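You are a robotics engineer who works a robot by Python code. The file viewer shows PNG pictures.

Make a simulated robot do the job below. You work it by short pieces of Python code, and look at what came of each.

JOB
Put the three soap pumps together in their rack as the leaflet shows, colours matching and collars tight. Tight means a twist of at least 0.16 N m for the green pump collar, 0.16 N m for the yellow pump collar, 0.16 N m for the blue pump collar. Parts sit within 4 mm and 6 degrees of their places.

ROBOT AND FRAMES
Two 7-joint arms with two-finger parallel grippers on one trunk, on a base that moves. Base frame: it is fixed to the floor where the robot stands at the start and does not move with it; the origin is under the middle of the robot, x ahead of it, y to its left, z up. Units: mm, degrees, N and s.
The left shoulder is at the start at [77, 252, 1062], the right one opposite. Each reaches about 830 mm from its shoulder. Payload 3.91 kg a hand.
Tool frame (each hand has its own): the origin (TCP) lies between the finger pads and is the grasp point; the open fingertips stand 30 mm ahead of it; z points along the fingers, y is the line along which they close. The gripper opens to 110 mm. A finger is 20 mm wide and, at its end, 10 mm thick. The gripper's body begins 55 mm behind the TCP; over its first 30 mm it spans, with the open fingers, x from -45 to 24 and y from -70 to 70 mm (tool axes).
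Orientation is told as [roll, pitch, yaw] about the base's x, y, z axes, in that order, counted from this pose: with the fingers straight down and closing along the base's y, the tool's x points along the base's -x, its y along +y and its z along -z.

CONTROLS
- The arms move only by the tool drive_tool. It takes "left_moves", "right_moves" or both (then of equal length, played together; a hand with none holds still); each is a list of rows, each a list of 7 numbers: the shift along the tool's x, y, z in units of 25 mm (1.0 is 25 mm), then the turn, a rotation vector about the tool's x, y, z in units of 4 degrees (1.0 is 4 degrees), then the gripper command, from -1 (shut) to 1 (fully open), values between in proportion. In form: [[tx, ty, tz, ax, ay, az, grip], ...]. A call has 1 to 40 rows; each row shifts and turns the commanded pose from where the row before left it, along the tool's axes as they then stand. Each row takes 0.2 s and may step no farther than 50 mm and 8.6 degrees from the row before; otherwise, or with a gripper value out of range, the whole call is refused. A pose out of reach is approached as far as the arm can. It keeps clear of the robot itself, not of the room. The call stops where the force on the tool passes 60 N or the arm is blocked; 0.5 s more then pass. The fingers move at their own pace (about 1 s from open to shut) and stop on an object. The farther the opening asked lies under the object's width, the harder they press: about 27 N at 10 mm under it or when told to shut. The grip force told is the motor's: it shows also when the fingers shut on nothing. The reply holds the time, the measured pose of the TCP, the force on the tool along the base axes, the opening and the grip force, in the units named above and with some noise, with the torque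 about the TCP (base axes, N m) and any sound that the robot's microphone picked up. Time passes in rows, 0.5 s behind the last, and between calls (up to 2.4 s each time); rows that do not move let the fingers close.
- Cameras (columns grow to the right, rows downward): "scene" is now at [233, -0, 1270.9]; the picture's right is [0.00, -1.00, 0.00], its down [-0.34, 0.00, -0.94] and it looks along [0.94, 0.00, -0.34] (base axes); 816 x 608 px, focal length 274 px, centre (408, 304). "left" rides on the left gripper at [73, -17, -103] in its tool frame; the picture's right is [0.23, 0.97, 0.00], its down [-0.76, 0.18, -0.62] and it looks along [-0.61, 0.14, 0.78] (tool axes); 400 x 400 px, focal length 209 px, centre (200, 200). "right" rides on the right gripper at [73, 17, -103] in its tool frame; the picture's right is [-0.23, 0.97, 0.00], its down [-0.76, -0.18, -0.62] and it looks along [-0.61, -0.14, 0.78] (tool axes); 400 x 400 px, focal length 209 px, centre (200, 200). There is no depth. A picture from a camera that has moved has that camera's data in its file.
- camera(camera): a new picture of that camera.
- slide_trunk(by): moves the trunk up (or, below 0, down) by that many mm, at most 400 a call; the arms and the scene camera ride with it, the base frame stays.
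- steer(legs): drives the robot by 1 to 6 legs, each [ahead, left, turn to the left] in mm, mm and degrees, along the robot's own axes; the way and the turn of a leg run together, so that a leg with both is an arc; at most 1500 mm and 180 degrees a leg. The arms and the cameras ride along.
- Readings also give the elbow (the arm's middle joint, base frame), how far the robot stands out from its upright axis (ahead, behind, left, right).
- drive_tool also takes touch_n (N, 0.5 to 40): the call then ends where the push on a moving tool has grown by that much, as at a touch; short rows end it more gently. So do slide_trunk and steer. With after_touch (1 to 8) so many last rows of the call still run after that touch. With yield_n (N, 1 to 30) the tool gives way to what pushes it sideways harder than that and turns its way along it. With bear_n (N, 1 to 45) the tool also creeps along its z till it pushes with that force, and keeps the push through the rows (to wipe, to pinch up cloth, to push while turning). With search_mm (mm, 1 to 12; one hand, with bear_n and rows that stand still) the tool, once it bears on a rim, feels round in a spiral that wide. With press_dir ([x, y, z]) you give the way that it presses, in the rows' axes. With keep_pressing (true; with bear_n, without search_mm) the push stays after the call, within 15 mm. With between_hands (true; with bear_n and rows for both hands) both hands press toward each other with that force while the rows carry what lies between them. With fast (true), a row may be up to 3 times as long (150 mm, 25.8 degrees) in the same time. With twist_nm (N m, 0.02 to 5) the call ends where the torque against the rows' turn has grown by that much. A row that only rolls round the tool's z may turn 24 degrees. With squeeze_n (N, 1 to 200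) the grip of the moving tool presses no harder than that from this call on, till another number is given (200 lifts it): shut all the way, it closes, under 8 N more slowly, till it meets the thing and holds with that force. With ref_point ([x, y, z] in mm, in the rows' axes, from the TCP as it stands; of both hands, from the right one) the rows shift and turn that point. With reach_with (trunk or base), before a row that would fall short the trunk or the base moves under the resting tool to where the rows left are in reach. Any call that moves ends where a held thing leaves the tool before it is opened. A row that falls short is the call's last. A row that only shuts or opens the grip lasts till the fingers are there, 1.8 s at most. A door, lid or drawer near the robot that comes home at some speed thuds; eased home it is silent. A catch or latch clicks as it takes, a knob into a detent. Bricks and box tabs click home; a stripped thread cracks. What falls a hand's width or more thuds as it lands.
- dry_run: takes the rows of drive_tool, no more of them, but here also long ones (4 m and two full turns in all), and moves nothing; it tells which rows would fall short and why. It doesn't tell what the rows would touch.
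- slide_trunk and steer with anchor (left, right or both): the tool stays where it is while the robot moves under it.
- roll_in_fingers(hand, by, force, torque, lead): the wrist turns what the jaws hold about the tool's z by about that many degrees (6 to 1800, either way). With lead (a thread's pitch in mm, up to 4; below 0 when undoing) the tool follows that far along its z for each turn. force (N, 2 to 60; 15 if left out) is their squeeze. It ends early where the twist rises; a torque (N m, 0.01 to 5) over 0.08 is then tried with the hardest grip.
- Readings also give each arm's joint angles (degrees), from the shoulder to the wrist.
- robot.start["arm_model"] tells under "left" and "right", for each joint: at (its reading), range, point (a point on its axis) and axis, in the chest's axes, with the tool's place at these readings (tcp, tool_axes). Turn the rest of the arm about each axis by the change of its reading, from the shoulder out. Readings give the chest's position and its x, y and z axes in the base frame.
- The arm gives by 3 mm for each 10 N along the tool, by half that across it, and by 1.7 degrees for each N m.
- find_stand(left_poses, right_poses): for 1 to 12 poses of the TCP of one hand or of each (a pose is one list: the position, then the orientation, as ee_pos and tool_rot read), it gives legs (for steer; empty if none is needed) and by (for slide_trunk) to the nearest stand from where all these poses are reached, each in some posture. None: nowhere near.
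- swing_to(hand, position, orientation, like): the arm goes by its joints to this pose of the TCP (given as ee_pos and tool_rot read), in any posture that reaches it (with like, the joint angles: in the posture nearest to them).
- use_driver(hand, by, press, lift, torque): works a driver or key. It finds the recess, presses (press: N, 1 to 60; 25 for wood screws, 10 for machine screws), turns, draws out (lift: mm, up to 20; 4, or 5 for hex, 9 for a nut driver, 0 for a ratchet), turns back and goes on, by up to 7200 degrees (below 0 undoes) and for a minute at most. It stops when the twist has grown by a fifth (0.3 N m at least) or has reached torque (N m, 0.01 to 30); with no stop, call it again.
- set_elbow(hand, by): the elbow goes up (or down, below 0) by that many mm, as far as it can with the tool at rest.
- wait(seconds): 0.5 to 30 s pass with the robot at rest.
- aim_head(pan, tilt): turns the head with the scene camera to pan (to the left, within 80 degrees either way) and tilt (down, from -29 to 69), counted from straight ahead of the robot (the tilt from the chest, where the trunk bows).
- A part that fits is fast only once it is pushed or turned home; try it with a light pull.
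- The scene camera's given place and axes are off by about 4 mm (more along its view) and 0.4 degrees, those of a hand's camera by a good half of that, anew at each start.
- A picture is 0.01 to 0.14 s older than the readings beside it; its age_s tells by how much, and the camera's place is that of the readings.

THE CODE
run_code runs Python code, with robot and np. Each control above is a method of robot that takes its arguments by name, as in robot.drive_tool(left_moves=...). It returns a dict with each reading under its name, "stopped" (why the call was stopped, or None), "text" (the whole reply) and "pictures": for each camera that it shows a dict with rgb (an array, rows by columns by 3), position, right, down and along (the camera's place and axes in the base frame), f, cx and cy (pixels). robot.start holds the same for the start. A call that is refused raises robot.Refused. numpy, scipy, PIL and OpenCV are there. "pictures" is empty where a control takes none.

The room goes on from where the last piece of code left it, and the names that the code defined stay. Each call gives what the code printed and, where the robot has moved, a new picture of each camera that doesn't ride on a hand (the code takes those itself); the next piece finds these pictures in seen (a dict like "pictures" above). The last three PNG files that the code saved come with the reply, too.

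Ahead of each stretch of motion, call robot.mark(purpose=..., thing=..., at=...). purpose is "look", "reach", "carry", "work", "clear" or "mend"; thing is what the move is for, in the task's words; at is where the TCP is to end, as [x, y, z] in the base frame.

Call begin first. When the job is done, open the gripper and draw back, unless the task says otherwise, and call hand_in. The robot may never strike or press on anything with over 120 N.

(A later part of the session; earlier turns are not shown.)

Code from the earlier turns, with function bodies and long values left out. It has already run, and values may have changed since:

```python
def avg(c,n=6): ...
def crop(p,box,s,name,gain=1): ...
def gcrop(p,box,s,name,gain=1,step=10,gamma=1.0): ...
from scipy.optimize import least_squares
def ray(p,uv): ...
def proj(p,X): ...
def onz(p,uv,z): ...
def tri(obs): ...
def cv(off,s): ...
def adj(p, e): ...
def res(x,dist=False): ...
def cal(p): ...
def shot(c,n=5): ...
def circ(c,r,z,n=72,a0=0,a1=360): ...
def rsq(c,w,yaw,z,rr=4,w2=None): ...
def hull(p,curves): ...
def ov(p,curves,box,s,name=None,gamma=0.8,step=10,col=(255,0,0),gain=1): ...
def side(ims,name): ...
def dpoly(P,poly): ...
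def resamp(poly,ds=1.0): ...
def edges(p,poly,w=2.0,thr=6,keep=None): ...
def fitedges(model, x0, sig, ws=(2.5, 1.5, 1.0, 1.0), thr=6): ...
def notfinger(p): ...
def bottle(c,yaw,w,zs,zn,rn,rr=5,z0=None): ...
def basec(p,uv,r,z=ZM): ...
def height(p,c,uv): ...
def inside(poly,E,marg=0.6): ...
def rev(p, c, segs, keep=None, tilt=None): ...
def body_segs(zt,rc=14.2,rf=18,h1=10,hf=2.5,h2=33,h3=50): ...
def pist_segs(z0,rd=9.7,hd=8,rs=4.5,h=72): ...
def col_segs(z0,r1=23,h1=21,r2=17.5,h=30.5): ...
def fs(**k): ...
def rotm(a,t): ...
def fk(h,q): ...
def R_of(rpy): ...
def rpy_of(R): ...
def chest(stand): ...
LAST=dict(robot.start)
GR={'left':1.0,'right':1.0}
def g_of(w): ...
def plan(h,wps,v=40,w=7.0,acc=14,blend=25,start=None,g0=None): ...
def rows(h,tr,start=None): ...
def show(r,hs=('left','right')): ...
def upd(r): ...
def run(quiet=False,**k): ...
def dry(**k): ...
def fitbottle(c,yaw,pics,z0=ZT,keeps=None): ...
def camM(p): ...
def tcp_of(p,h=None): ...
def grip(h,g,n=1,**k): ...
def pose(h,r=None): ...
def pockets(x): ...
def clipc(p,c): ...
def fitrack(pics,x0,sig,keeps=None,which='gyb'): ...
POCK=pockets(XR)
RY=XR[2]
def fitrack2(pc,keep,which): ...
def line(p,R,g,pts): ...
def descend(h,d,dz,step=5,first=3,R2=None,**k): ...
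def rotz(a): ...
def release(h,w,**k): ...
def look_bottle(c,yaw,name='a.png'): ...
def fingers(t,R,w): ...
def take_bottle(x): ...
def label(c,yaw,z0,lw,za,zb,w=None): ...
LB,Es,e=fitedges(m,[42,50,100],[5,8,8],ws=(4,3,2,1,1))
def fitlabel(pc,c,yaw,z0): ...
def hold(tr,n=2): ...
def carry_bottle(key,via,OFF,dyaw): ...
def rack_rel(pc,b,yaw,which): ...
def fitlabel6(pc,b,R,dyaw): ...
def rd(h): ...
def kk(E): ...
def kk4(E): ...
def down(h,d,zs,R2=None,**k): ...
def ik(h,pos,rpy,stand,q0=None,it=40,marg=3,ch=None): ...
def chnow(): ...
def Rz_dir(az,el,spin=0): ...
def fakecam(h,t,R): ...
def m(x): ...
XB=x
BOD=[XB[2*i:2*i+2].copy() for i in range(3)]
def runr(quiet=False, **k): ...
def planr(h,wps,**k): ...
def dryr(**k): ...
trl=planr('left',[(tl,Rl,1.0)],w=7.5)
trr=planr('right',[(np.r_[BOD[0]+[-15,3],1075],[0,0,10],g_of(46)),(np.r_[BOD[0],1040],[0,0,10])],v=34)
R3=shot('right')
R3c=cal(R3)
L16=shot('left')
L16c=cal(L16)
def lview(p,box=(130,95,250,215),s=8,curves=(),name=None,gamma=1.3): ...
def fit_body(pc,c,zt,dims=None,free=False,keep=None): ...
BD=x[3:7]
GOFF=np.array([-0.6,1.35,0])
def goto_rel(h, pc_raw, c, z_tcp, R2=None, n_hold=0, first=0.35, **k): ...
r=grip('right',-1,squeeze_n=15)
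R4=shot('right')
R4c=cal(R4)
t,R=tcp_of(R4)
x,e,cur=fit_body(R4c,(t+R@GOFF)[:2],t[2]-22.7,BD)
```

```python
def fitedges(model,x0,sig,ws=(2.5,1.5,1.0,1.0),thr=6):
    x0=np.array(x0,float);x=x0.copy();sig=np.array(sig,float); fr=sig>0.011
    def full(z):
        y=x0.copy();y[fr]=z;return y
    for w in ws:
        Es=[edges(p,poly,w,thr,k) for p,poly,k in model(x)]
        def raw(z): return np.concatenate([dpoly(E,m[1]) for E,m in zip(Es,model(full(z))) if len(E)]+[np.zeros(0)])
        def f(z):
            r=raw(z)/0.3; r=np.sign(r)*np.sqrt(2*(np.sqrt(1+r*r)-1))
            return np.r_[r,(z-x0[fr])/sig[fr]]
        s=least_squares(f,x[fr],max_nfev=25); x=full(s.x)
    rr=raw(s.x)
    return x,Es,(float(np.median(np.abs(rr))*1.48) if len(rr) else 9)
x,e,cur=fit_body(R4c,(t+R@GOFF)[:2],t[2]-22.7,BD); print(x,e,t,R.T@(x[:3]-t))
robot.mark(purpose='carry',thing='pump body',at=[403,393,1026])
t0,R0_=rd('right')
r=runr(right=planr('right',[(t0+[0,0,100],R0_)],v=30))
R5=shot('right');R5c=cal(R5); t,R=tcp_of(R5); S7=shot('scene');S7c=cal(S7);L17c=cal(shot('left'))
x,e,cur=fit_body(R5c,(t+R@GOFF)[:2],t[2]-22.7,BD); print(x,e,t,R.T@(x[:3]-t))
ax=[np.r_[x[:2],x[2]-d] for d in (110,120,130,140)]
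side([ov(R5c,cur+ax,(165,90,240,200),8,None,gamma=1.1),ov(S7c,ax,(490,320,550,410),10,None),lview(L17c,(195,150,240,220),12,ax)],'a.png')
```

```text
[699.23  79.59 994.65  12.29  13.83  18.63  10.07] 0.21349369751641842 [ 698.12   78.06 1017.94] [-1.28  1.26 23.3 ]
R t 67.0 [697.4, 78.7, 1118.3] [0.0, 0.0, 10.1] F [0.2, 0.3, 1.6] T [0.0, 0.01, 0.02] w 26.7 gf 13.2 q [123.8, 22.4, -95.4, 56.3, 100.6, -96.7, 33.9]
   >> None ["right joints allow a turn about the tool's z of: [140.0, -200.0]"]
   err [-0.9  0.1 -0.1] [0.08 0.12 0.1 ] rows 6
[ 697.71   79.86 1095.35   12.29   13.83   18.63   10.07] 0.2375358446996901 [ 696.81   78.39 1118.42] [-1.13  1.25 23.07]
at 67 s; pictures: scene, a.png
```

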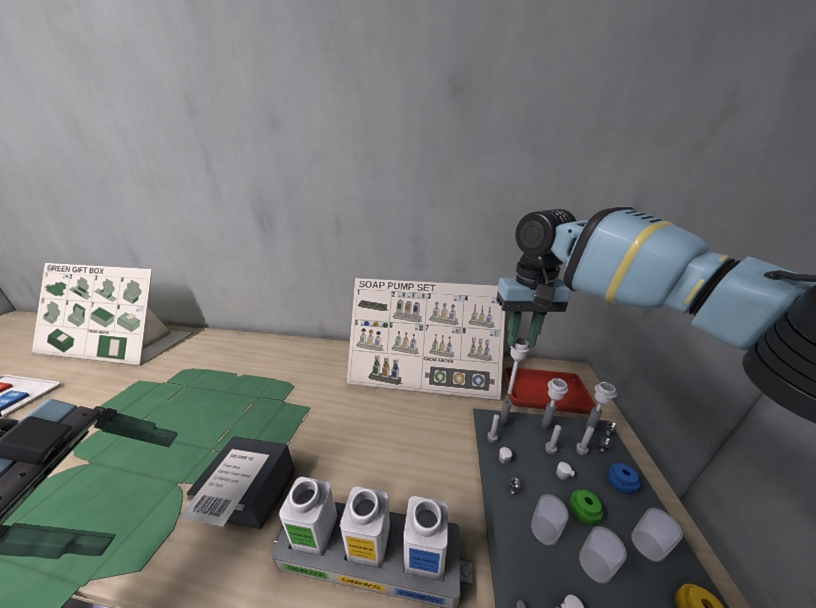

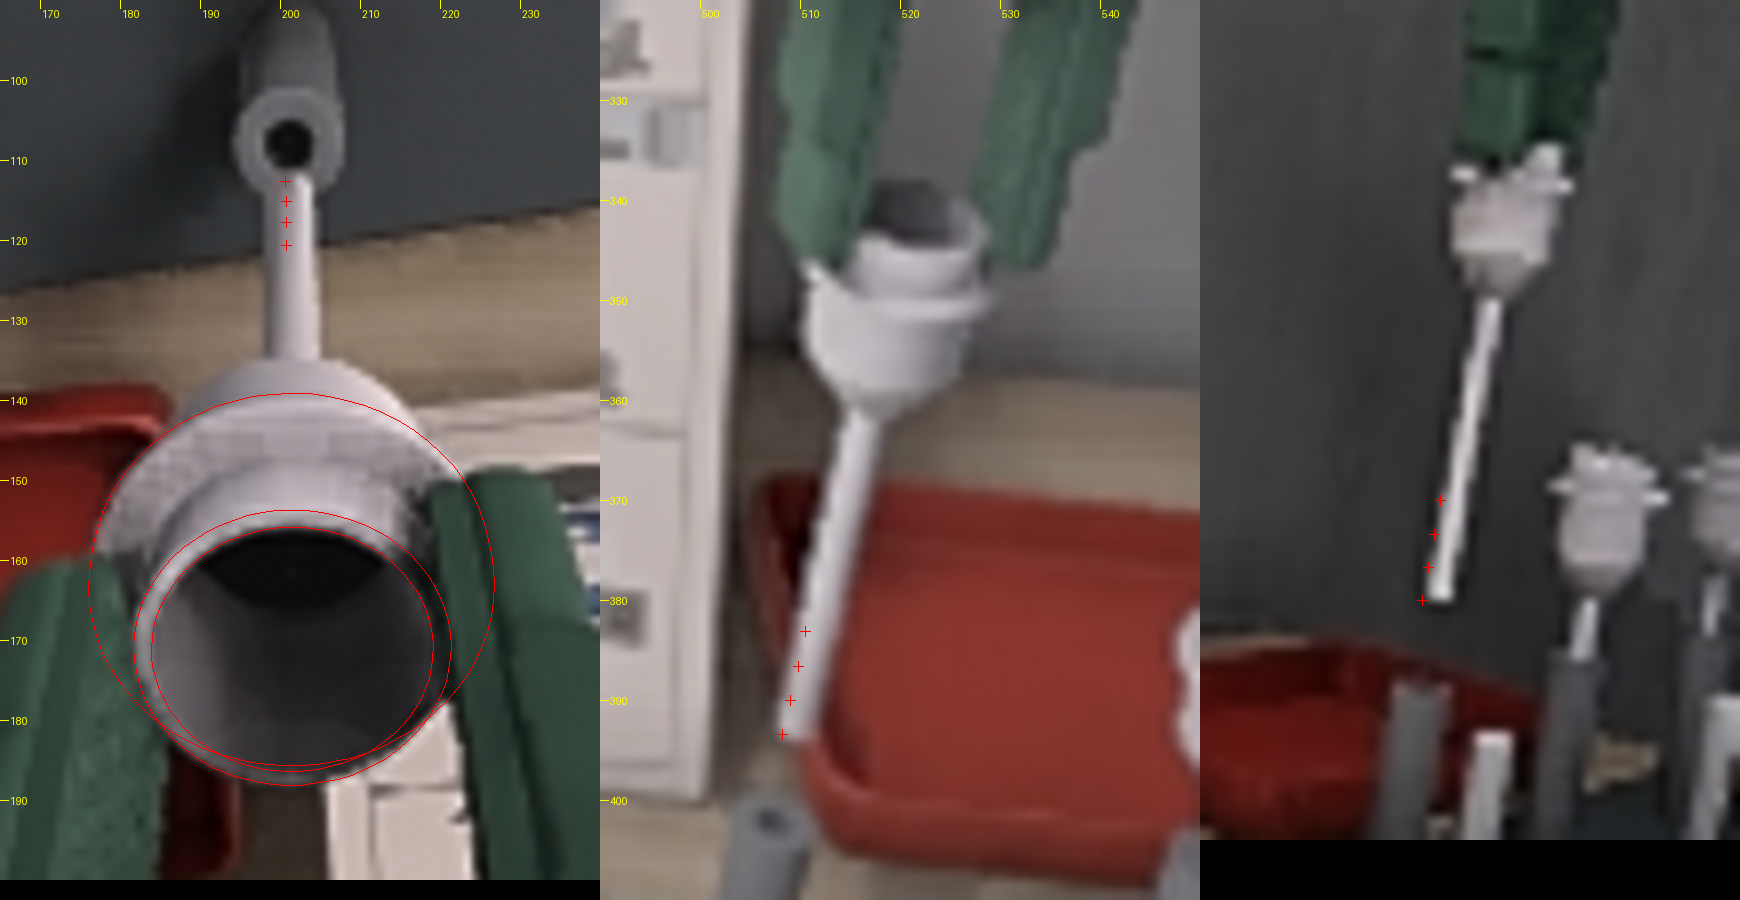

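```python
HO=R.T@(x[:3]-t)
def over(key,z,yaw,off=None):
    Rt=R_of([0,0,yaw]); off=GOFF if off is None else off
    return np.r_[POCK[key]-(Rt@np.r_[off[:2],0])[:2],z],Rt
p1,Rt=over('g',1160,15,HO); p2,_=over('g',1072,15,HO)
t0,R0_=rd('right')
via=p1+(t0-p1)*np.array([.3,.3,0])
tr=hold(planr('right',[(via,Rt),(p1,Rt),(p2,Rt)],v=42,blend=9),1)
print(len(tr),dryr(right=tr)); print(np.array([q[0] for q in tr]))
```

```text
17 every row is in reach
[[ 692.99   83.38 1119.19]
 [ 679.75   97.43 1121.86]
 [ 657.7   120.84 1126.31]
 [ 630.28  149.95 1131.85]
 [ 602.8   179.11 1137.39]
 [ 575.32  208.28 1142.94]
 [ 547.84  237.45 1148.49]
 [ 520.36  266.62 1154.03]
 [ 492.87  295.79 1159.41]
 [ 465.16  325.21 1160.  ]
 [ 437.42  354.65 1160.  ]
 [ 409.68  384.1  1160.  ]
 [ 402.26  391.97 1130.45]
 [ 402.26  391.97 1097.98]
 [ 402.26  391.97 1078.49]
 [ 402.26  391.97 1072.  ]
 [ 402.26  391.97 1072.  ]]
at 67 s; pictures: scene
```

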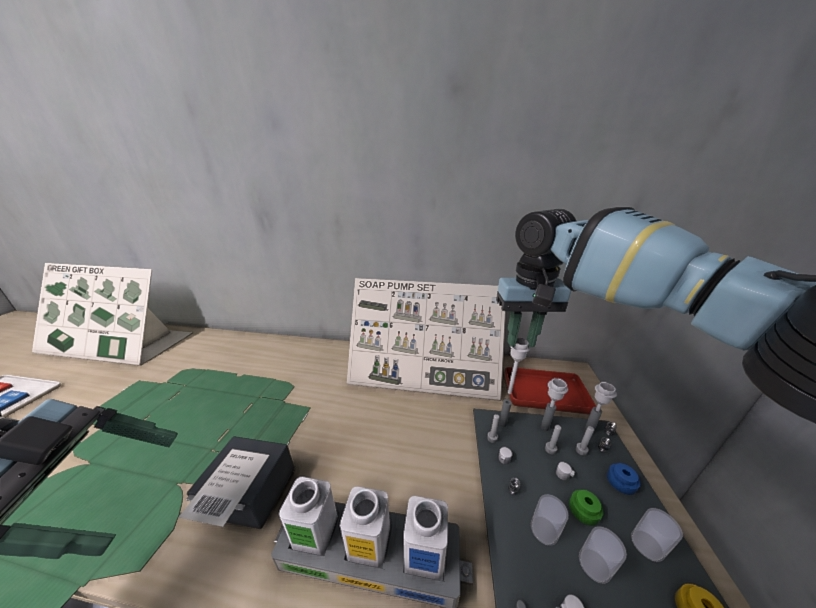

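```python
r=runr(right=hold(planr('right',[(via,Rt),(p1,Rt)],v=42,blend=25),1))
R6=shot('right');R6c=cal(R6); t,R=tcp_of(R6); L17c=cal(shot('left')); print(t,rpy_of(R))
ZN=991.0
def fit_neck(pc,c,zn=ZN,keep=None,free=False,dims=(15.2,18.25),sz=0.01):
    nfk=notfinger(pc); kf=(lambda E:nfk(E)&keep(E)) if keep else nfk
    m=lambda x:[(pc,proj(pc,circ(x[:2],x[3],x[2])),kf),(pc,proj(pc,circ(x[:2],x[4],x[2])),kf)]
    x,Es,e=fitedges(m,np.r_[c[:2],zn,dims],[4,4,sz]+([2,2] if free else [.01]*2),ws=(2,1.2,1,1),thr=4)
    return x,e,[q[1] for q in m(x)]
cur=[]
for k in 'gyb':
    xn,e,c_=fit_neck(R6c,POCK[k],free=True); print(k,xn,e,xn[:2]-POCK[k]); cur+=c_
tip=t+R@(HO+[0,0,138]); print(tip)
side([ov(R6c,cur+[tip],(50,70,250,200),5,None,gamma=1.1),lview(L17c,(160,110,220,190),9,[tip,circ(POCK['g'],15.2,ZN)])],'a.png')
```

```text
R t 71.0 [404.0, 391.6, 1162.7] [0.3, -0.3, 15.0] F [0.4, 0.6, -0.7] T [-0.01, -0.01, 0.01] w 26.7 gf 13.0 q [123.8, -13.9, -76.8, 71.6, 99.4, -103.1, 83.1]
   >> None ["right joints allow a turn about the tool's z of: [20.0, -130.0]"]
   err [ 1.74 -0.37  2.7 ] [ 0.37 -0.21  0.  ] rows 15
[ 404.88  390.33 1161.73] [ 0.23 -0.31 15.02]
g [403.37 394.6  991.    16.99  16.99] 0.3424491300817628 [0.35 1.13]
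y [408.28 306.7  991.    16.97  16.99] 0.33027618835377126 [1.17 0.2 ]
b [412.63 220.36 991.    16.96  17.02] 0.24429157558951034 [1.43 0.82]
[ 406.33  392.69 1000.67]
at 71 s; pictures: scene, a.png
```

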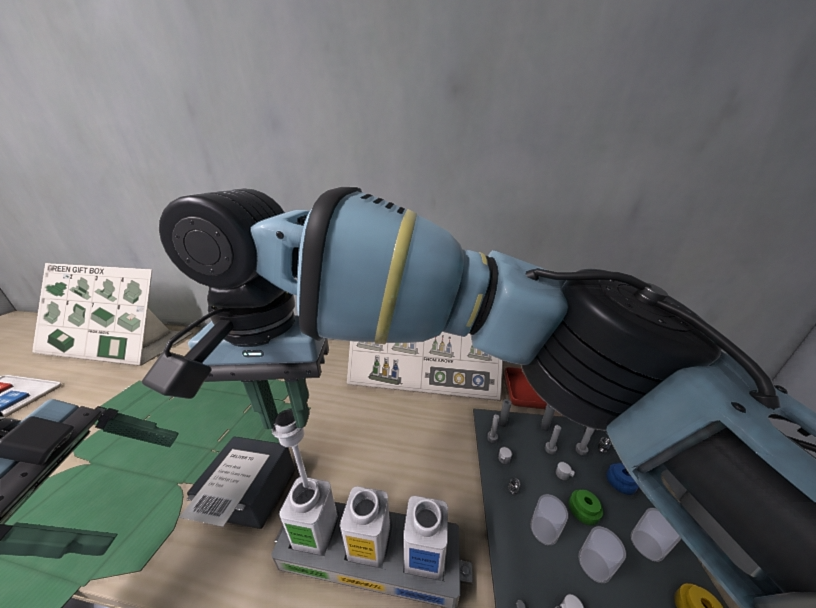

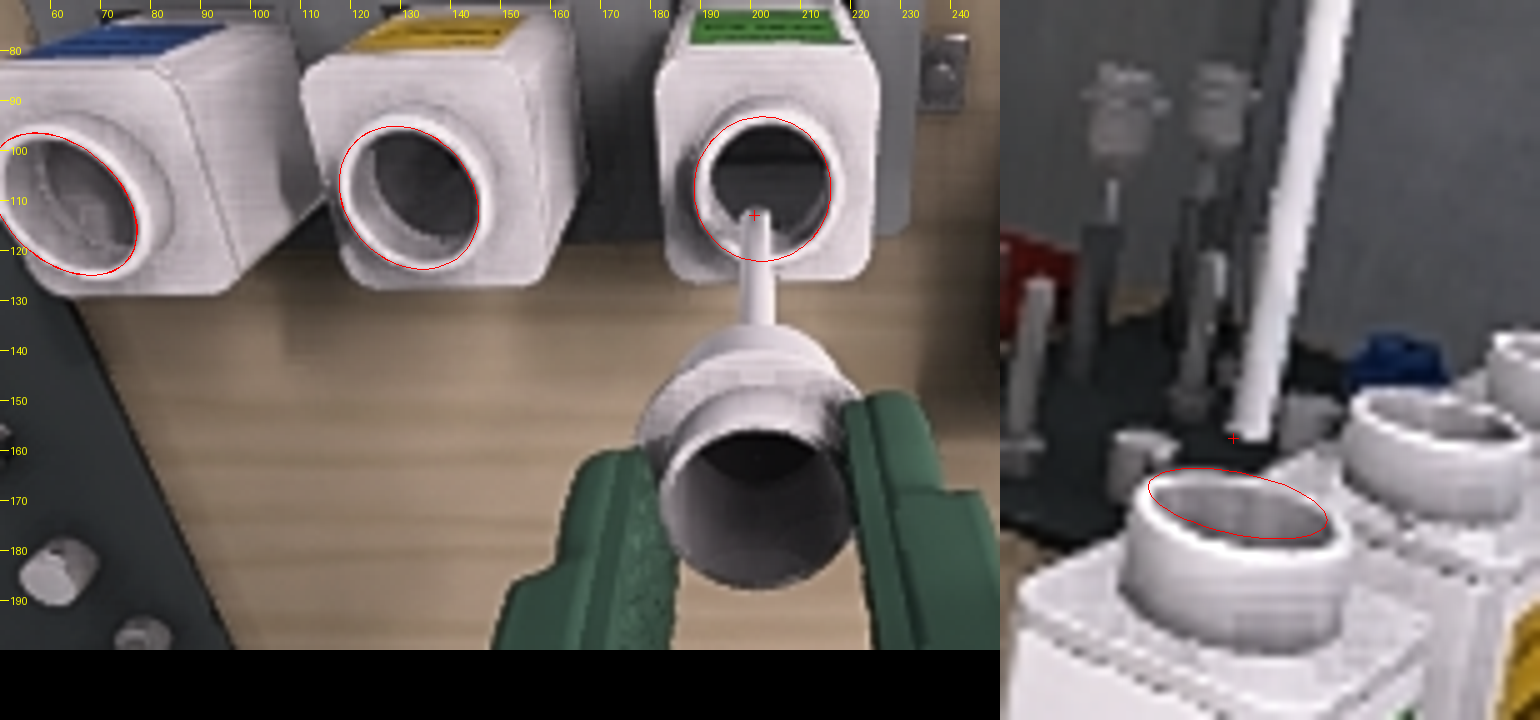

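```python
CMD={'right':(p1.copy(),Rt.copy())}
def go(wps=None,tr=None,n_hold=0,h='right',quiet=False,**k):
    pk={a:k.pop(a) for a in ('v','w','acc','blend') if a in k}
    if tr is None: tr=plan(h,wps,start=CMD[h],**pk)
    tr=hold(tr,n_hold)
    r=upd(robot.drive_tool(**{h+'_moves':rows(h,tr,CMD[h])},**k)); GR[h]=tr[-1][2]
    if r['stopped'] or 'bear_n' in k: CMD[h]=(rd(h)[0],tr[-1][1])
    else: CMD[h]=(tr[-1][0].copy(),tr[-1][1].copy())
    ex=[l for l in r['text'].split('\n') if not l.startswith(('left_','right_','time','trunk tr','robot x','stands','chest','head pan','stopped')) and 'joints allow' not in l]
    print('t',r['time'],r[h+'_ee_pos'],r[h+'_tool_rot'],'F',r[h+'_contact_force'],'T',r[h+'_torque'],'w',r[h+'_width'],'gf',r[h+'_grasp_force'],'| err',(rd(h)[0]-tr[-1][0]).round(1),'rows',len(tr),(r['stopped'] or '')[:90],ex or '')
    return r
def sync(h='right',a=0.5):
    CMD[h]=(CMD[h][0]+a*(rd(h)[0]-CMD[h][0]),CMD[h][1])
def dryc(wps=None,tr=None,h='right',**pk):
    if tr is None: tr=plan(h,wps,start=CMD[h],**pk)
    return robot.dry_run(**{h+'_moves':rows(h,tr,CMD[h])})['text']
def fit_neck(pc,c,zn=ZN,keep=None,r=15.2,sr=0.01,sz=0.01):
    nfk=notfinger(pc); kf=(lambda E:nfk(E)&keep(E)) if keep else nfk
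    m=lambda x:[(pc,proj(pc,circ(x[:2],x[3],x[2])),kf)]
    x,Es,e=fitedges(m,np.r_[c[:2],zn,r],[4,4,sz,sr],ws=(2,1.2,1,1),thr=5)
    return x,e,[q[1] for q in m(x)]
for k in 'gyb':
    xn,e,c_=fit_neck(R6c,POCK[k]+[0.5,0.5],sr=1); print(k,xn,e,xn[:2]-POCK[k])
r=go([(p2,Rt)],v=28,acc=10,n_hold=2)
R7=shot('right');R7c=cal(R7); t,R=tcp_of(R7); L17c=cal(shot('left')); print(t,rpy_of(R))
hb=t+R@HO
Hs=[hull(R7c,[circ(hb,14.2,hb[2]),circ(hb,14.2,hb[2]-33),circ(hb,18.7,hb[2]-12)]),hull(R7c,[circ(hb,3.5,hb[2]),circ(hb,3.5,hb[2]-85)])]
xn,e,cur=fit_neck(R7c,POCK['g'],keep=lambda E:~inside(Hs[0],E,1.5)&~inside(Hs[1],E,1.5),sr=0.3); print(xn,e,'held',hb,'corr',xn[:2]-hb[:2])
xl,e=fitlabel(R7c,POCK['g'],RY,861.5); print('label',xl,e,xl[:2]-hb[:2])
side([ov(R7c,cur+[label(xl[:2],xl[2],xl[3],*LB)],(150,80,260,200),7,None,gamma=1.1),lview(L17c,(160,110,220,190),9)],'a.png')
```

```text
g [404.08 394.86 991.    16.87] 0.3137719862166057 [1.06 1.38]
y [407.81 308.28 991.    15.67] 0.18451878959367055 [0.7  1.78]
b [412.58 222.09 991.    15.66] 0.16859154972461826 [1.38 2.55]
t 72.7 [404.6, 392.1, 1074.3] [0.1, -0.1, 14.8] F [0.0, -0.2, 0.8] T [-0.01, 0.02, 0.01] w 26.7 gf 12.5 | err [2.3 0.1 2.3] rows 8  
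[ 404.25  390.04 1073.82] [ 0.12 -0.2  14.84]
[402.86 395.55 991.    15.84] 0.1269816937006406 held [ 405.08  391.61 1050.75] corr [-2.22  3.94]
label [402.43 395.14   2.16 861.91] 0.18649164695355058 [-2.65  3.54]
at 73 s; pictures: scene, a.png
```

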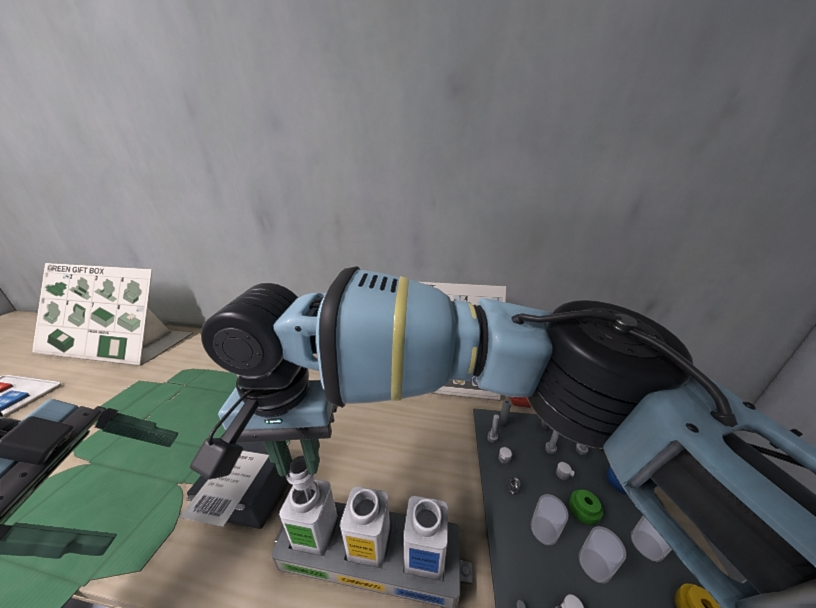

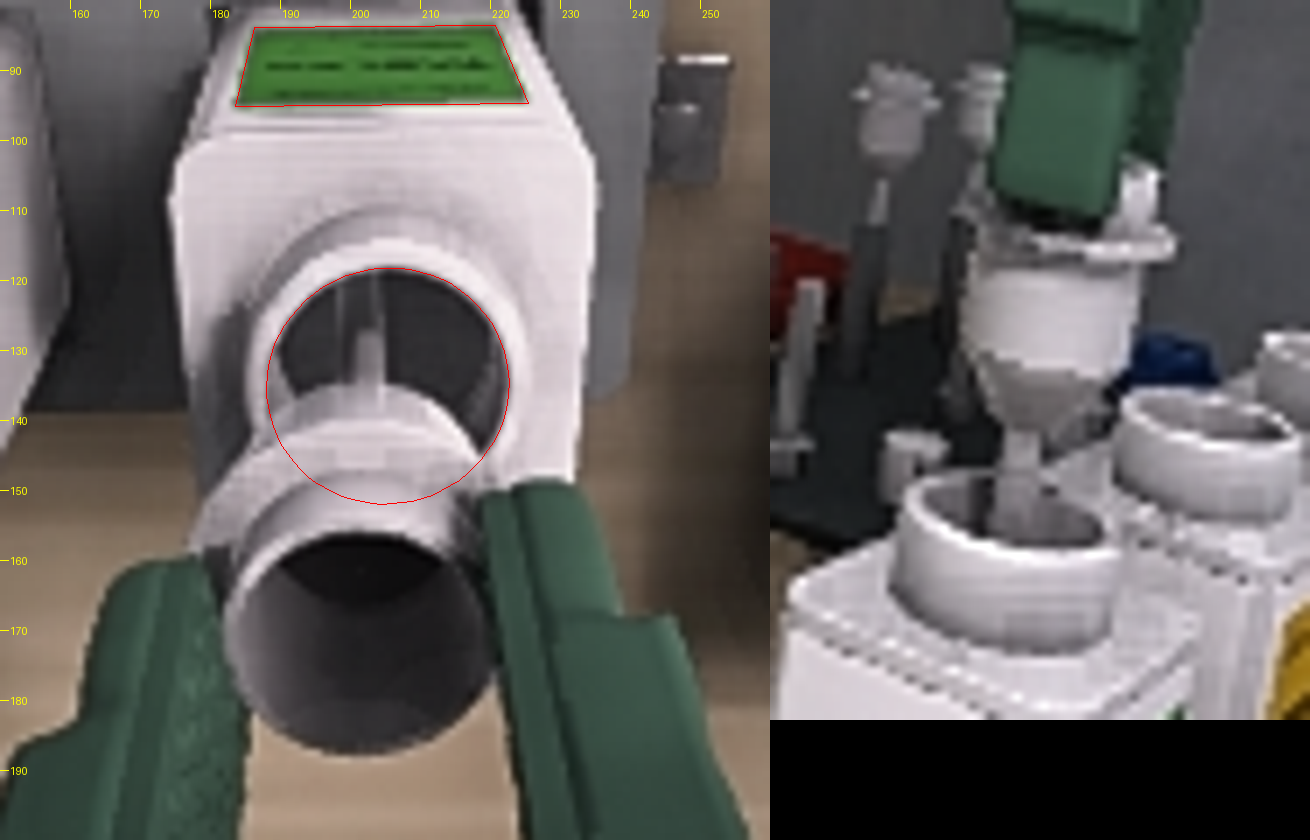

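```python
def dn(d,zs,h='right',lead=1,**k):
    p,R=CMD[h]; z0=LAST[h+'_ee_pos'][2]
    tr=[(p+np.array([d[0]*min(1,(i+1)/lead),d[1]*min(1,(i+1)/lead),-z]),R,GR[h]) for i,z in enumerate(zs)]
    xy=tr[-1][0][:2].copy(); e0=rd(h)[0]-p
    r=go(tr=tr,h=h,**k)
    if r['stopped'] or 'bear_n' in k: CMD[h]=(np.r_[xy,rd(h)[0][2]-e0[2]],R)
    print('   sank',round(z0-r[h+'_ee_pos'][2],1),'of',zs[-1],'CMD',CMD[h][0]); return r
r=go([(CMD['right'][0]+[-2.3,3.8,-12],None),(CMD['right'][0]+[-2.3,3.8,-22],None)],v=14,acc=8,blend=2)
r=dn([0,0],[4,8,12,16,20,23,25,27,29,31],touch_n=6)
R8=shot('right');R8c=cal(R8);L17c=cal(shot('left'))
side([gcrop(R8c,(150,90,260,210),6,None,gamma=1.1),lview(L17c,(160,100,220,180),9)],'a.png')
```

```text
t 73.8 [401.8, 396.9, 1051.2] [0.1, -0.1, 14.8] F [0.4, 0.3, -0.3] T [0.0, -0.02, -0.02] w 26.7 gf 12.8 | err [1.8 1.1 1.2] rows 4  
t 76.3 [401.9, 396.6, 1026.2] [0.1, -0.2, 14.8] F [0.1, 0.3, 0.0] T [0.01, 0.01, -0.01] w 26.6 gf 15.9 | err [1.9 0.8 7.2] rows 10 stopped in row 10 (right hand): the force on the tool changed by as much as was asked; the 
   sank 25.0 of 31 CMD [ 399.96  395.77 1025.  ]
at 76 s; pictures: scene, a.png
```

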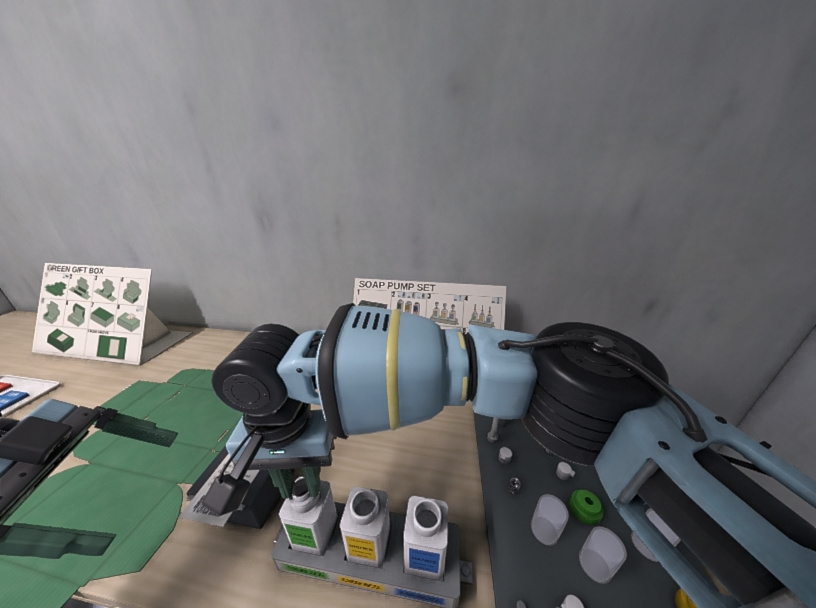

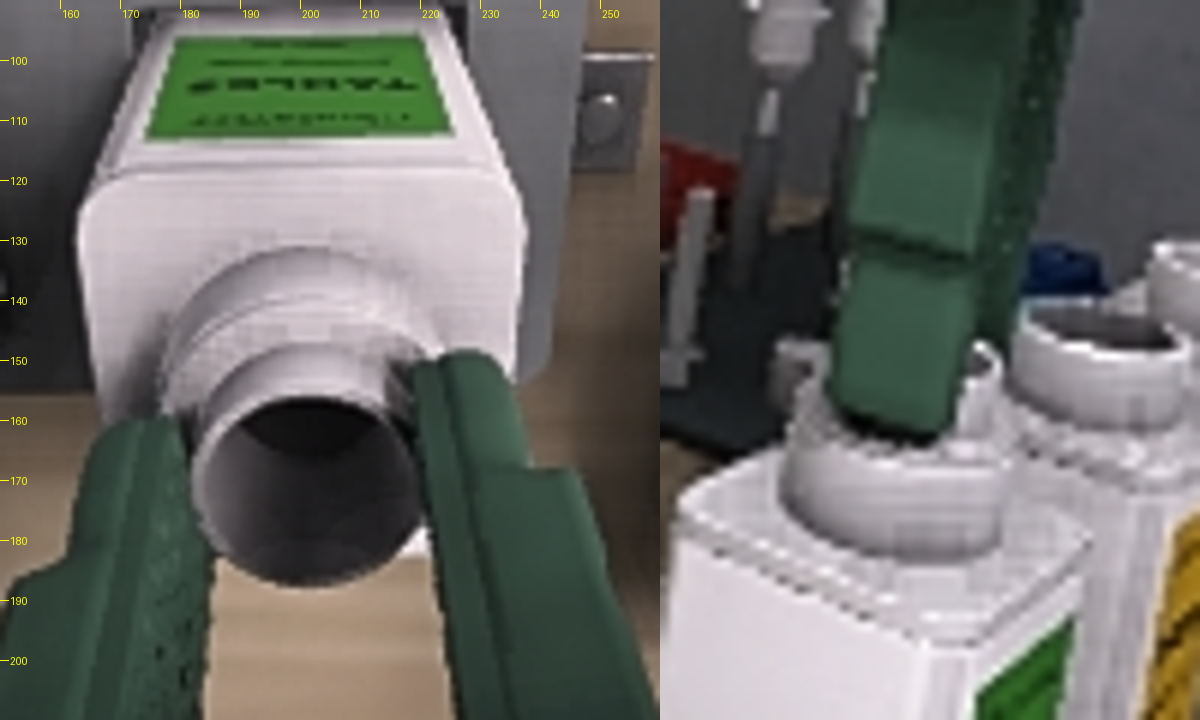

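```python
SEAT={'g':CMD['right'][0][:2]+(CMD['right'][1]@np.r_[HO[:2],0])[:2]}   # commanded xy of the axis
def opn(w,h='right'):
    r=release(h,w); return r
def at_axis(c,z,yaw,off=None):
    Rt=R_of([0,0,yaw]); off=GOFF if off is None else off
    return np.r_[np.array(c[:2])-(Rt@np.r_[off[:2],0])[:2],z],Rt
def leave(thing,nxt,c,z_above,z_grip,yaw,w_rel,w_next,up=28,zc=None,v=44,via=None):
    p,R=CMD['right']
    robot.mark(purpose='clear',thing=thing,at=list(p+[0,0,up]))
    opn(w_rel)
    q,Rt=at_axis(c,z_above,yaw); zc=max(p[2]+up,z_above) if zc is None else zc
    robot.mark(purpose='reach',thing=nxt,at=list(np.r_[q[:2],z_grip]))
    u=(q-p)[:2]; u/=np.linalg.norm(u)
    wps=[(p+[0,0,up],R)]+(via or [(np.r_[q[:2]-u*45,zc],Rt,g_of(w_next))])+[(q,Rt,g_of(w_next))]
    return go(wps,v=v,blend=min(up*0.6,22),n_hold=2)
def see_body(i,name='a.png'):
    P=shot('right');Pc=cal(P); t,R=tcp_of(P)
    x,e,cur=fit_body(Pc,BOD[i]+[1,1.3],995.3,BD); print('fit',x[:3],e,'tcp',t,'d',x[:2]-(t+R@GOFF)[:2])
    ov(Pc,cur,(100,60,300,240),4,name,step=20,gamma=1.1); return P,x,e
leave('pump body','pump body',BOD[1],1040,1018,8,44,46)
P,x,e=see_body(1)
```

```text
t 80.5 [705.6, -19.2, 1041.0] [0.0, 0.1, 7.9] F [-0.6, -0.7, -0.1] T [-0.01, 0.0, 0.02] w 45.7 gf 0.1 | err [-0.1 -1.2  1. ] rows 18  
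fit [706.93 -15.82 996.16] 0.18054874406807442 tcp [ 705.23  -20.89 1042.25] d [1.29 3.65]
at 81 s; pictures: scene, a.png
```

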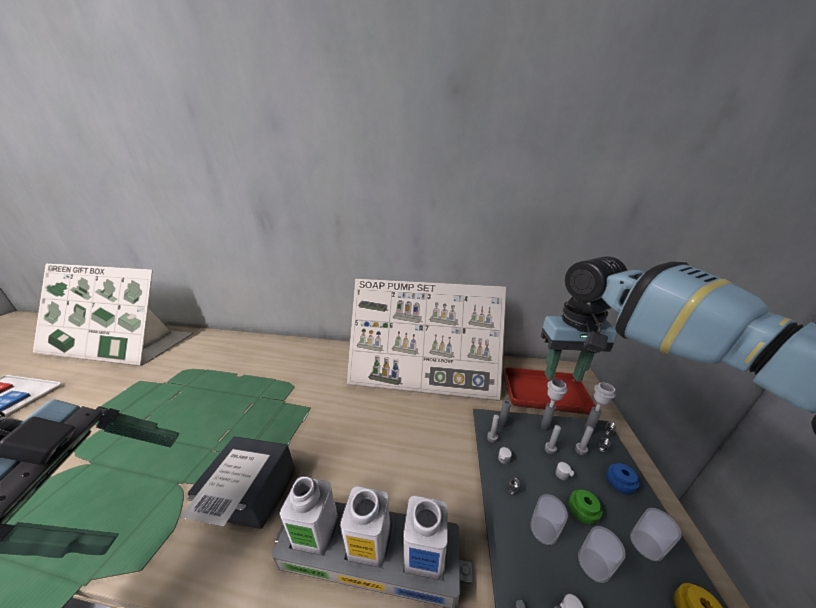

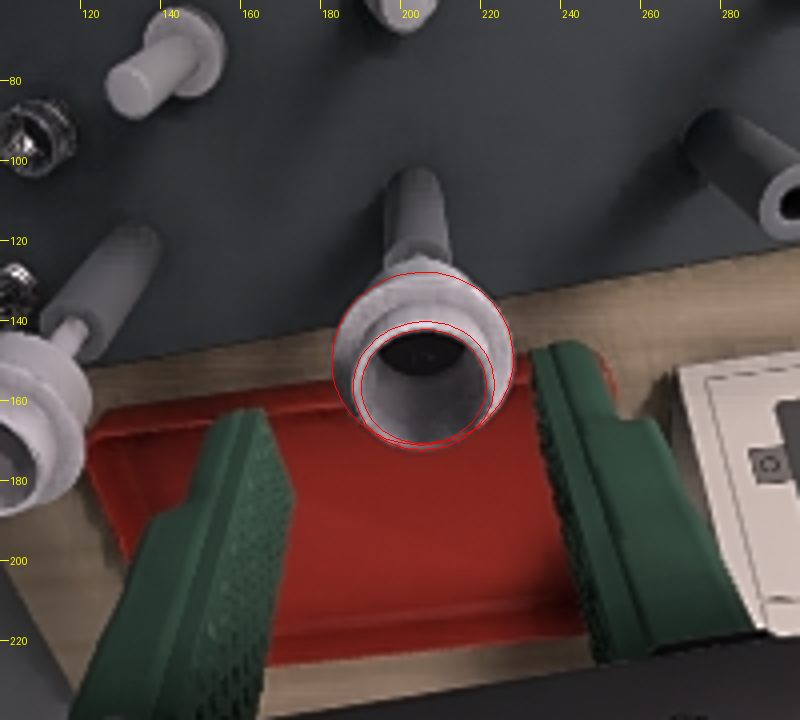

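```python
def shut(sq,h='right'):
    r=upd(robot.drive_tool(**{h+'_moves':[[0,0,0,0,0,0,-1]]},squeeze_n=sq)); GR[h]=-1
    print('t',r['time'],r[h+'_ee_pos'],'F',r[h+'_contact_force'],'w',r[h+'_width'],'gf',r[h+'_grasp_force'],r['stopped'] or ''); return r
def come(P,c,dz,n_hold=0,first=0.35,v=20,**k):
    t,R=tcp_of(P); d=np.array(c[:2])-(t+R@GOFF)[:2]; p,Rc=CMD['right']; print('   shift',d,'dz',round(dz,1))
    return go([(p+np.r_[d,dz*first],None),(p+np.r_[d,dz],None)],blend=3,v=v,acc=8,n_hold=n_hold,**k)
def two(wpsA,wpsB,kA,kB):
    a=plan('right',wpsA,start=CMD['right'],**kA); b=plan('right',wpsB,start=a[-1][:2],g0=a[-1][2],**kB); return a+b
def body_in(P,x,key,guess,yaw=15):
    t,R=tcp_of(P); dz=0.5*(1018.3-LAST['right_ee_pos'][2])+0.5*(x[2]+23.1-t[2])
    come(P,x,dz); r=shut(15); assert 25<r['right_width']<28.5
    Q=shot('right');Qc=cal(Q); t,R=tcp_of(Q)
    xb,e,cur=fit_body(Qc,(t+R@GOFF)[:2],t[2]-23,BD); HO=R.T@(xb[:3]-t); print('in hand',HO,e); assert abs(HO[0]+0.8)<2 and abs(HO[2]-23)<2.5
    robot.mark(purpose='carry',thing='pump body',at=list(np.r_[POCK[key],1026]))
    p,Rc=CMD['right']; p1,Rt=at_axis(guess,1160,yaw,HO); via=p1+(p-p1)*np.array([.3,.3,0])
    tr=two([(p+[0,0,112],Rc),(via,Rt),(p1,Rt)],[(p1-[0,0,90],Rt)],dict(v=40,blend=18),dict(v=28,acc=10))
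    d=dryc(tr=tr); print(d); assert 'every row' in d
    go(tr=tr,n_hold=2)
    Q=shot('right');Qc=cal(Q); t,R=tcp_of(Q); Lc=cal(shot('left'))
    xb,e,_=fit_body(Qc,(t+R@HO)[:2],(t+R@HO)[2],BD); print('in hand',R.T@(xb[:3]-t),e)
    hb=t+R@HO
    Hs=[hull(Qc,[circ(hb,14.2,hb[2]),circ(hb,14.2,hb[2]-33),circ(hb,18.7,hb[2]-12)]),hull(Qc,[circ(hb,3.5,hb[2]),circ(hb,3.5,hb[2]-85)])]
    xl,e=fitlabel(Qc,POCK[key]+[0,1.5],RY,861.5); print('label',xl,e,xl[:2]-hb[:2])
    xn,e,cur=fit_neck(Qc,xl[:2]+0.4,keep=lambda E:~inside(Hs[0],E,1.5)&~inside(Hs[1],E,1.5),r=15.8,sr=0.3); print(xn,e,'held',hb,'corr',xn[:2]-hb[:2])
    side([ov(Qc,cur+[label(xl[:2],xl[2],xl[3],*LB)],(150,80,260,200),6,None,gamma=1.1),lview(Lc,(140,115,200,195),9)],'a.png')
    return HO,(xn[:2]+xl[:2])/2-hb[:2]
HO,corr=body_in(P,x,'y',POCK['y']+(SEAT['g']-POCK['g'])*0.7); print(corr)
```

```text
shift [1.29 3.65] dz -22.8
t 81.7 [707.2, -14.7, 1018.9] [0.0, 0.1, 7.9] F [-0.5, 0.1, 0.7] T [-0.03, -0.03, 0.01] w 45.7 gf 0.1 | err [ 0.2 -0.4  1.7] rows 4  
t 83.1 [707.2, -14.7, 1018.8] F [-0.3, 0.1, 0.5] w 26.7 gf 12.9 
in hand [-0.43  1.4  22.15] 0.23151155339541168
every row is in reach
t 88.4 [407.1, 308.3, 1070.9] [0.0, -0.2, 15.0] F [0.2, -1.1, -0.8] T [0.02, -0.01, 0.0] w 26.3 gf 13.5 | err [1.7 0.6 0.9] rows 26  
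in hand [-0.89  1.23 23.03] 0.25581695521014725
label [405.51 308.06   3.56 862.22] 0.19083154206739622 [0.16 0.49]
[406.08 308.03 991.    15.95] 0.17983254934509973 held [ 405.35  307.57 1048.31] corr [0.73 0.46]
[0.44 0.48]
at 88 s; pictures: scene, a.png
```

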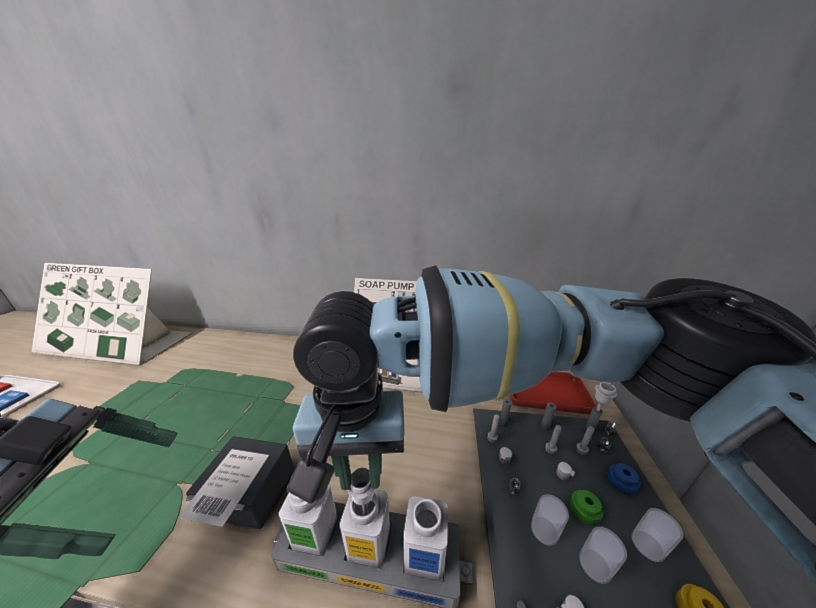

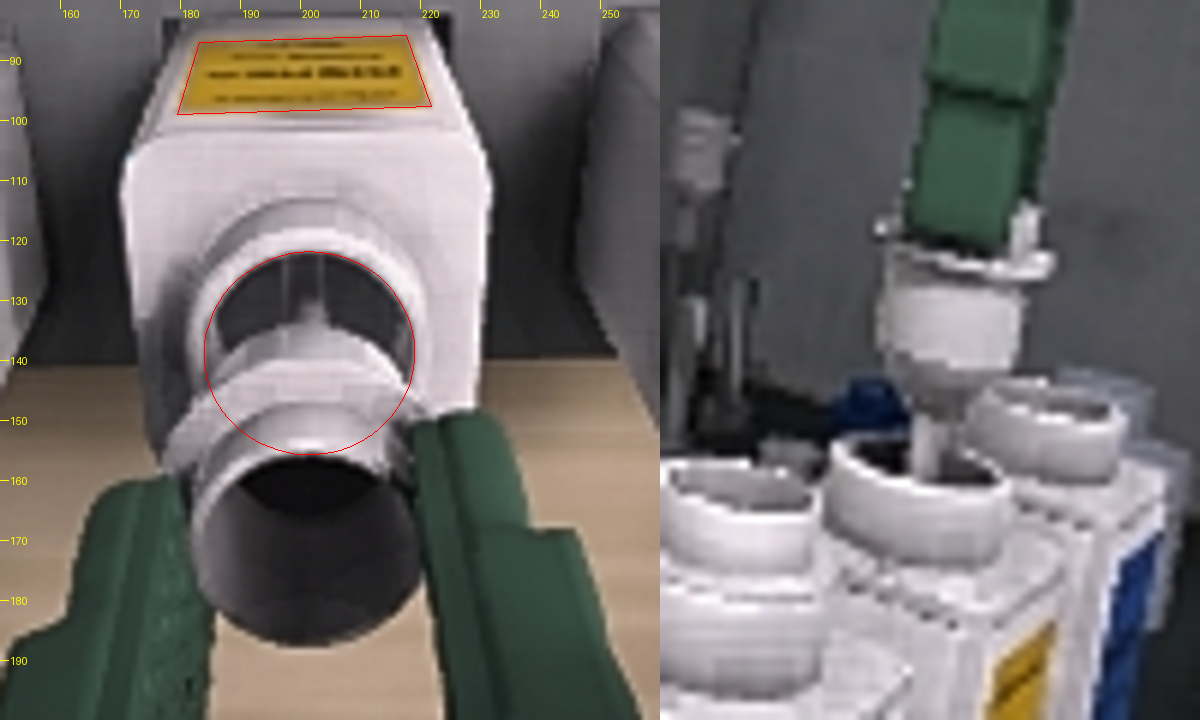

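```python
def body_seat(key,corr,HO):
    z=LAST['right_ee_pos'][2]; D=z-1026.2
    zs=list(np.arange(5,D-4,5))+[D-2,D,D+2,D+4,D+6]
    r=dn(corr,zs,touch_n=6)
    SEAT[key]=CMD['right'][0][:2]+(CMD['right'][1]@np.r_[HO[:2],0])[:2]; print('SEAT',SEAT[key],SEAT[key]-POCK[key])
    Qc=cal(shot('right'));Lc=cal(shot('left'))
    side([gcrop(Qc,(150,90,260,210),5,None,gamma=1.1),lview(Lc,(140,110,200,180),9)],'b.png')
    assert r['stopped'] and abs(r['right_ee_pos'][2]-1026.2)<2.5
body_seat('y',corr,HO)
leave('pump body','pump body',BOD[2]+[1.5,2],1040,1018,5,44,46)
P,x,e=see_body(2)
```

```text
t 91.5 [407.4, 307.8, 1026.0] [0.0, -0.2, 15.0] F [0.4, 1.1, -0.6] T [0.04, 0.0, 0.04] w 26.3 gf 13.2 | err [ 1.5 -0.4  6.7] rows 13 stopped in row 13 (right hand): the force on the tool changed by as much as was asked; the 
   sank 44.9 of 50.700000000000045 CMD [ 405.89  308.18 1025.1 ]
SEAT [405.94 309.64] [-1.17  3.14]
t 95.8 [714.5, -111.3, 1041.2] [0.1, 0.0, 5.0] F [0.1, 0.7, -0.2] T [-0.01, -0.01, -0.01] w 45.0 gf 0.0 | err [-0.9 -0.9  1.2] rows 18  
fit [ 716.78 -109.79  995.1 ] 0.19068642904449315 tcp [ 715.39 -112.75 1039.67] d [0.9  1.57]
at 96 s; pictures: scene, b.png, a.png
```

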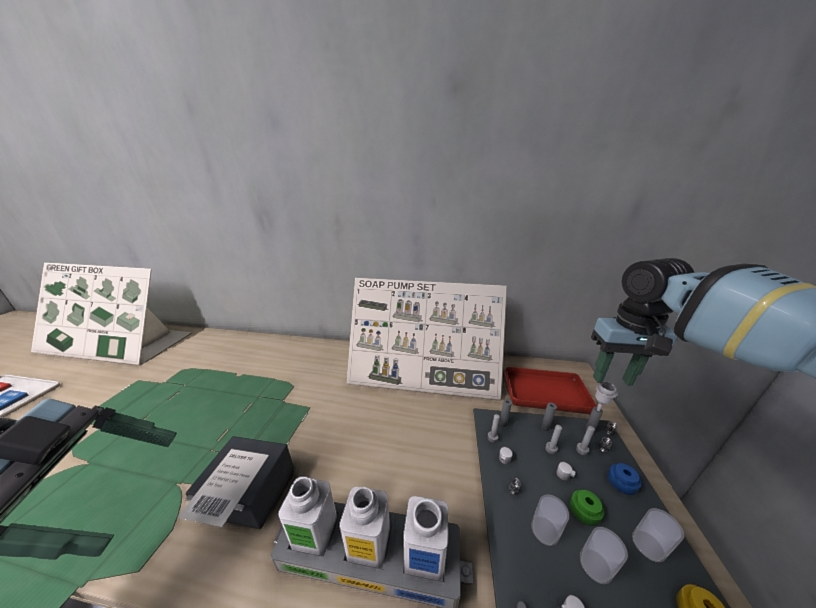

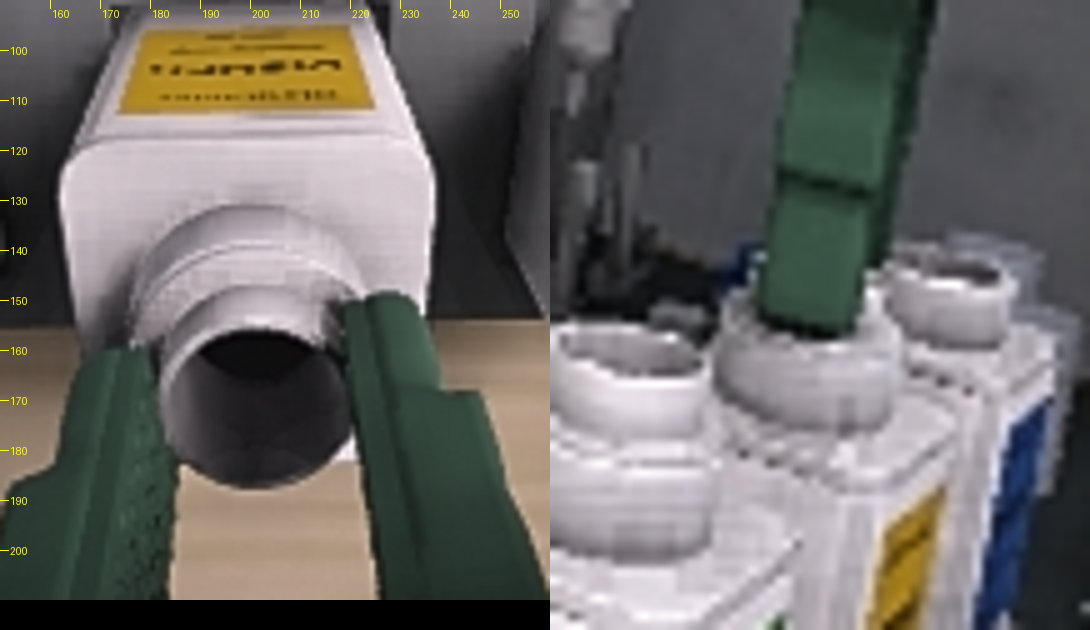

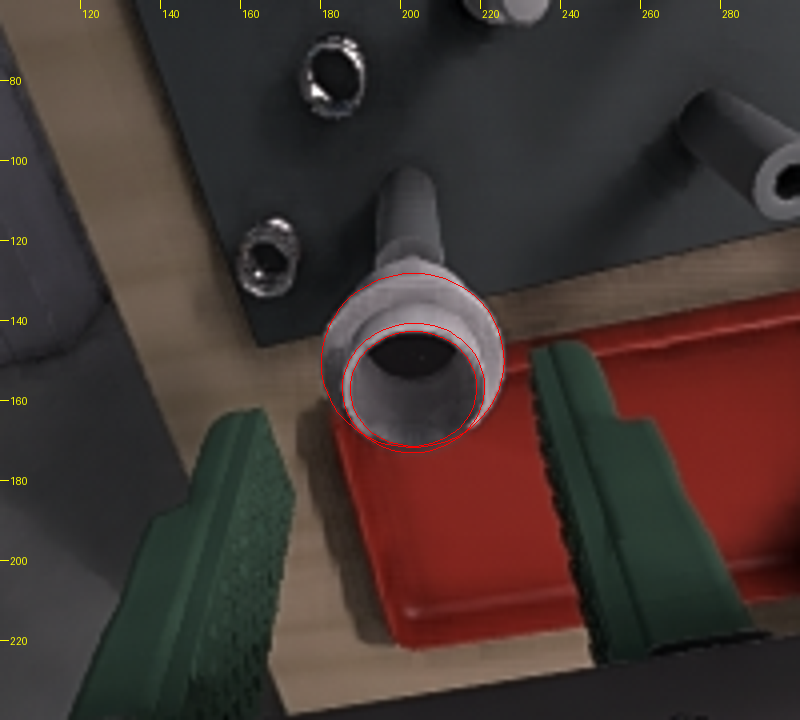

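```python
RB3=P
HO,corr=body_in(P,x,'b',POCK['b']+[-0.5,3.0]); print(corr)
```

```text
shift [0.9  1.57] dz -22.2
t 97.0 [714.9, -109.5, 1017.8] [0.2, -0.1, 5.0] F [0.4, 0.3, 0.1] T [-0.04, 0.01, 0.01] w 45.0 gf 0.0 | err [-1.4 -0.7 -0. ] rows 4  
t 98.4 [714.9, -109.5, 1017.8] F [0.0, 0.1, -0.3] w 26.3 gf 12.9 
in hand [ 0.75  1.51 22.14] 0.34188740978809157
every row is in reach
t 103.7 [412.4, 222.5, 1070.4] [0.2, -0.1, 14.7] F [0.2, 0.2, 0.5] T [-0.01, -0.01, -0.04] w 26.3 gf 12.8 | err [0.6 1.2 0.4] rows 26  
in hand [ 0.06  1.25 23.54] 0.2336615802391264
label [410.48 221.96   3.24 862.17] 0.1968009181433419 [-0.92 -0.18]
[410.99 222.14 991.    15.85] 0.18571393070014355 held [ 411.41  222.14 1049.08] corr [-0.42  0.  ]
[-0.67 -0.09]
at 104 s; pictures: scene, a.png
```

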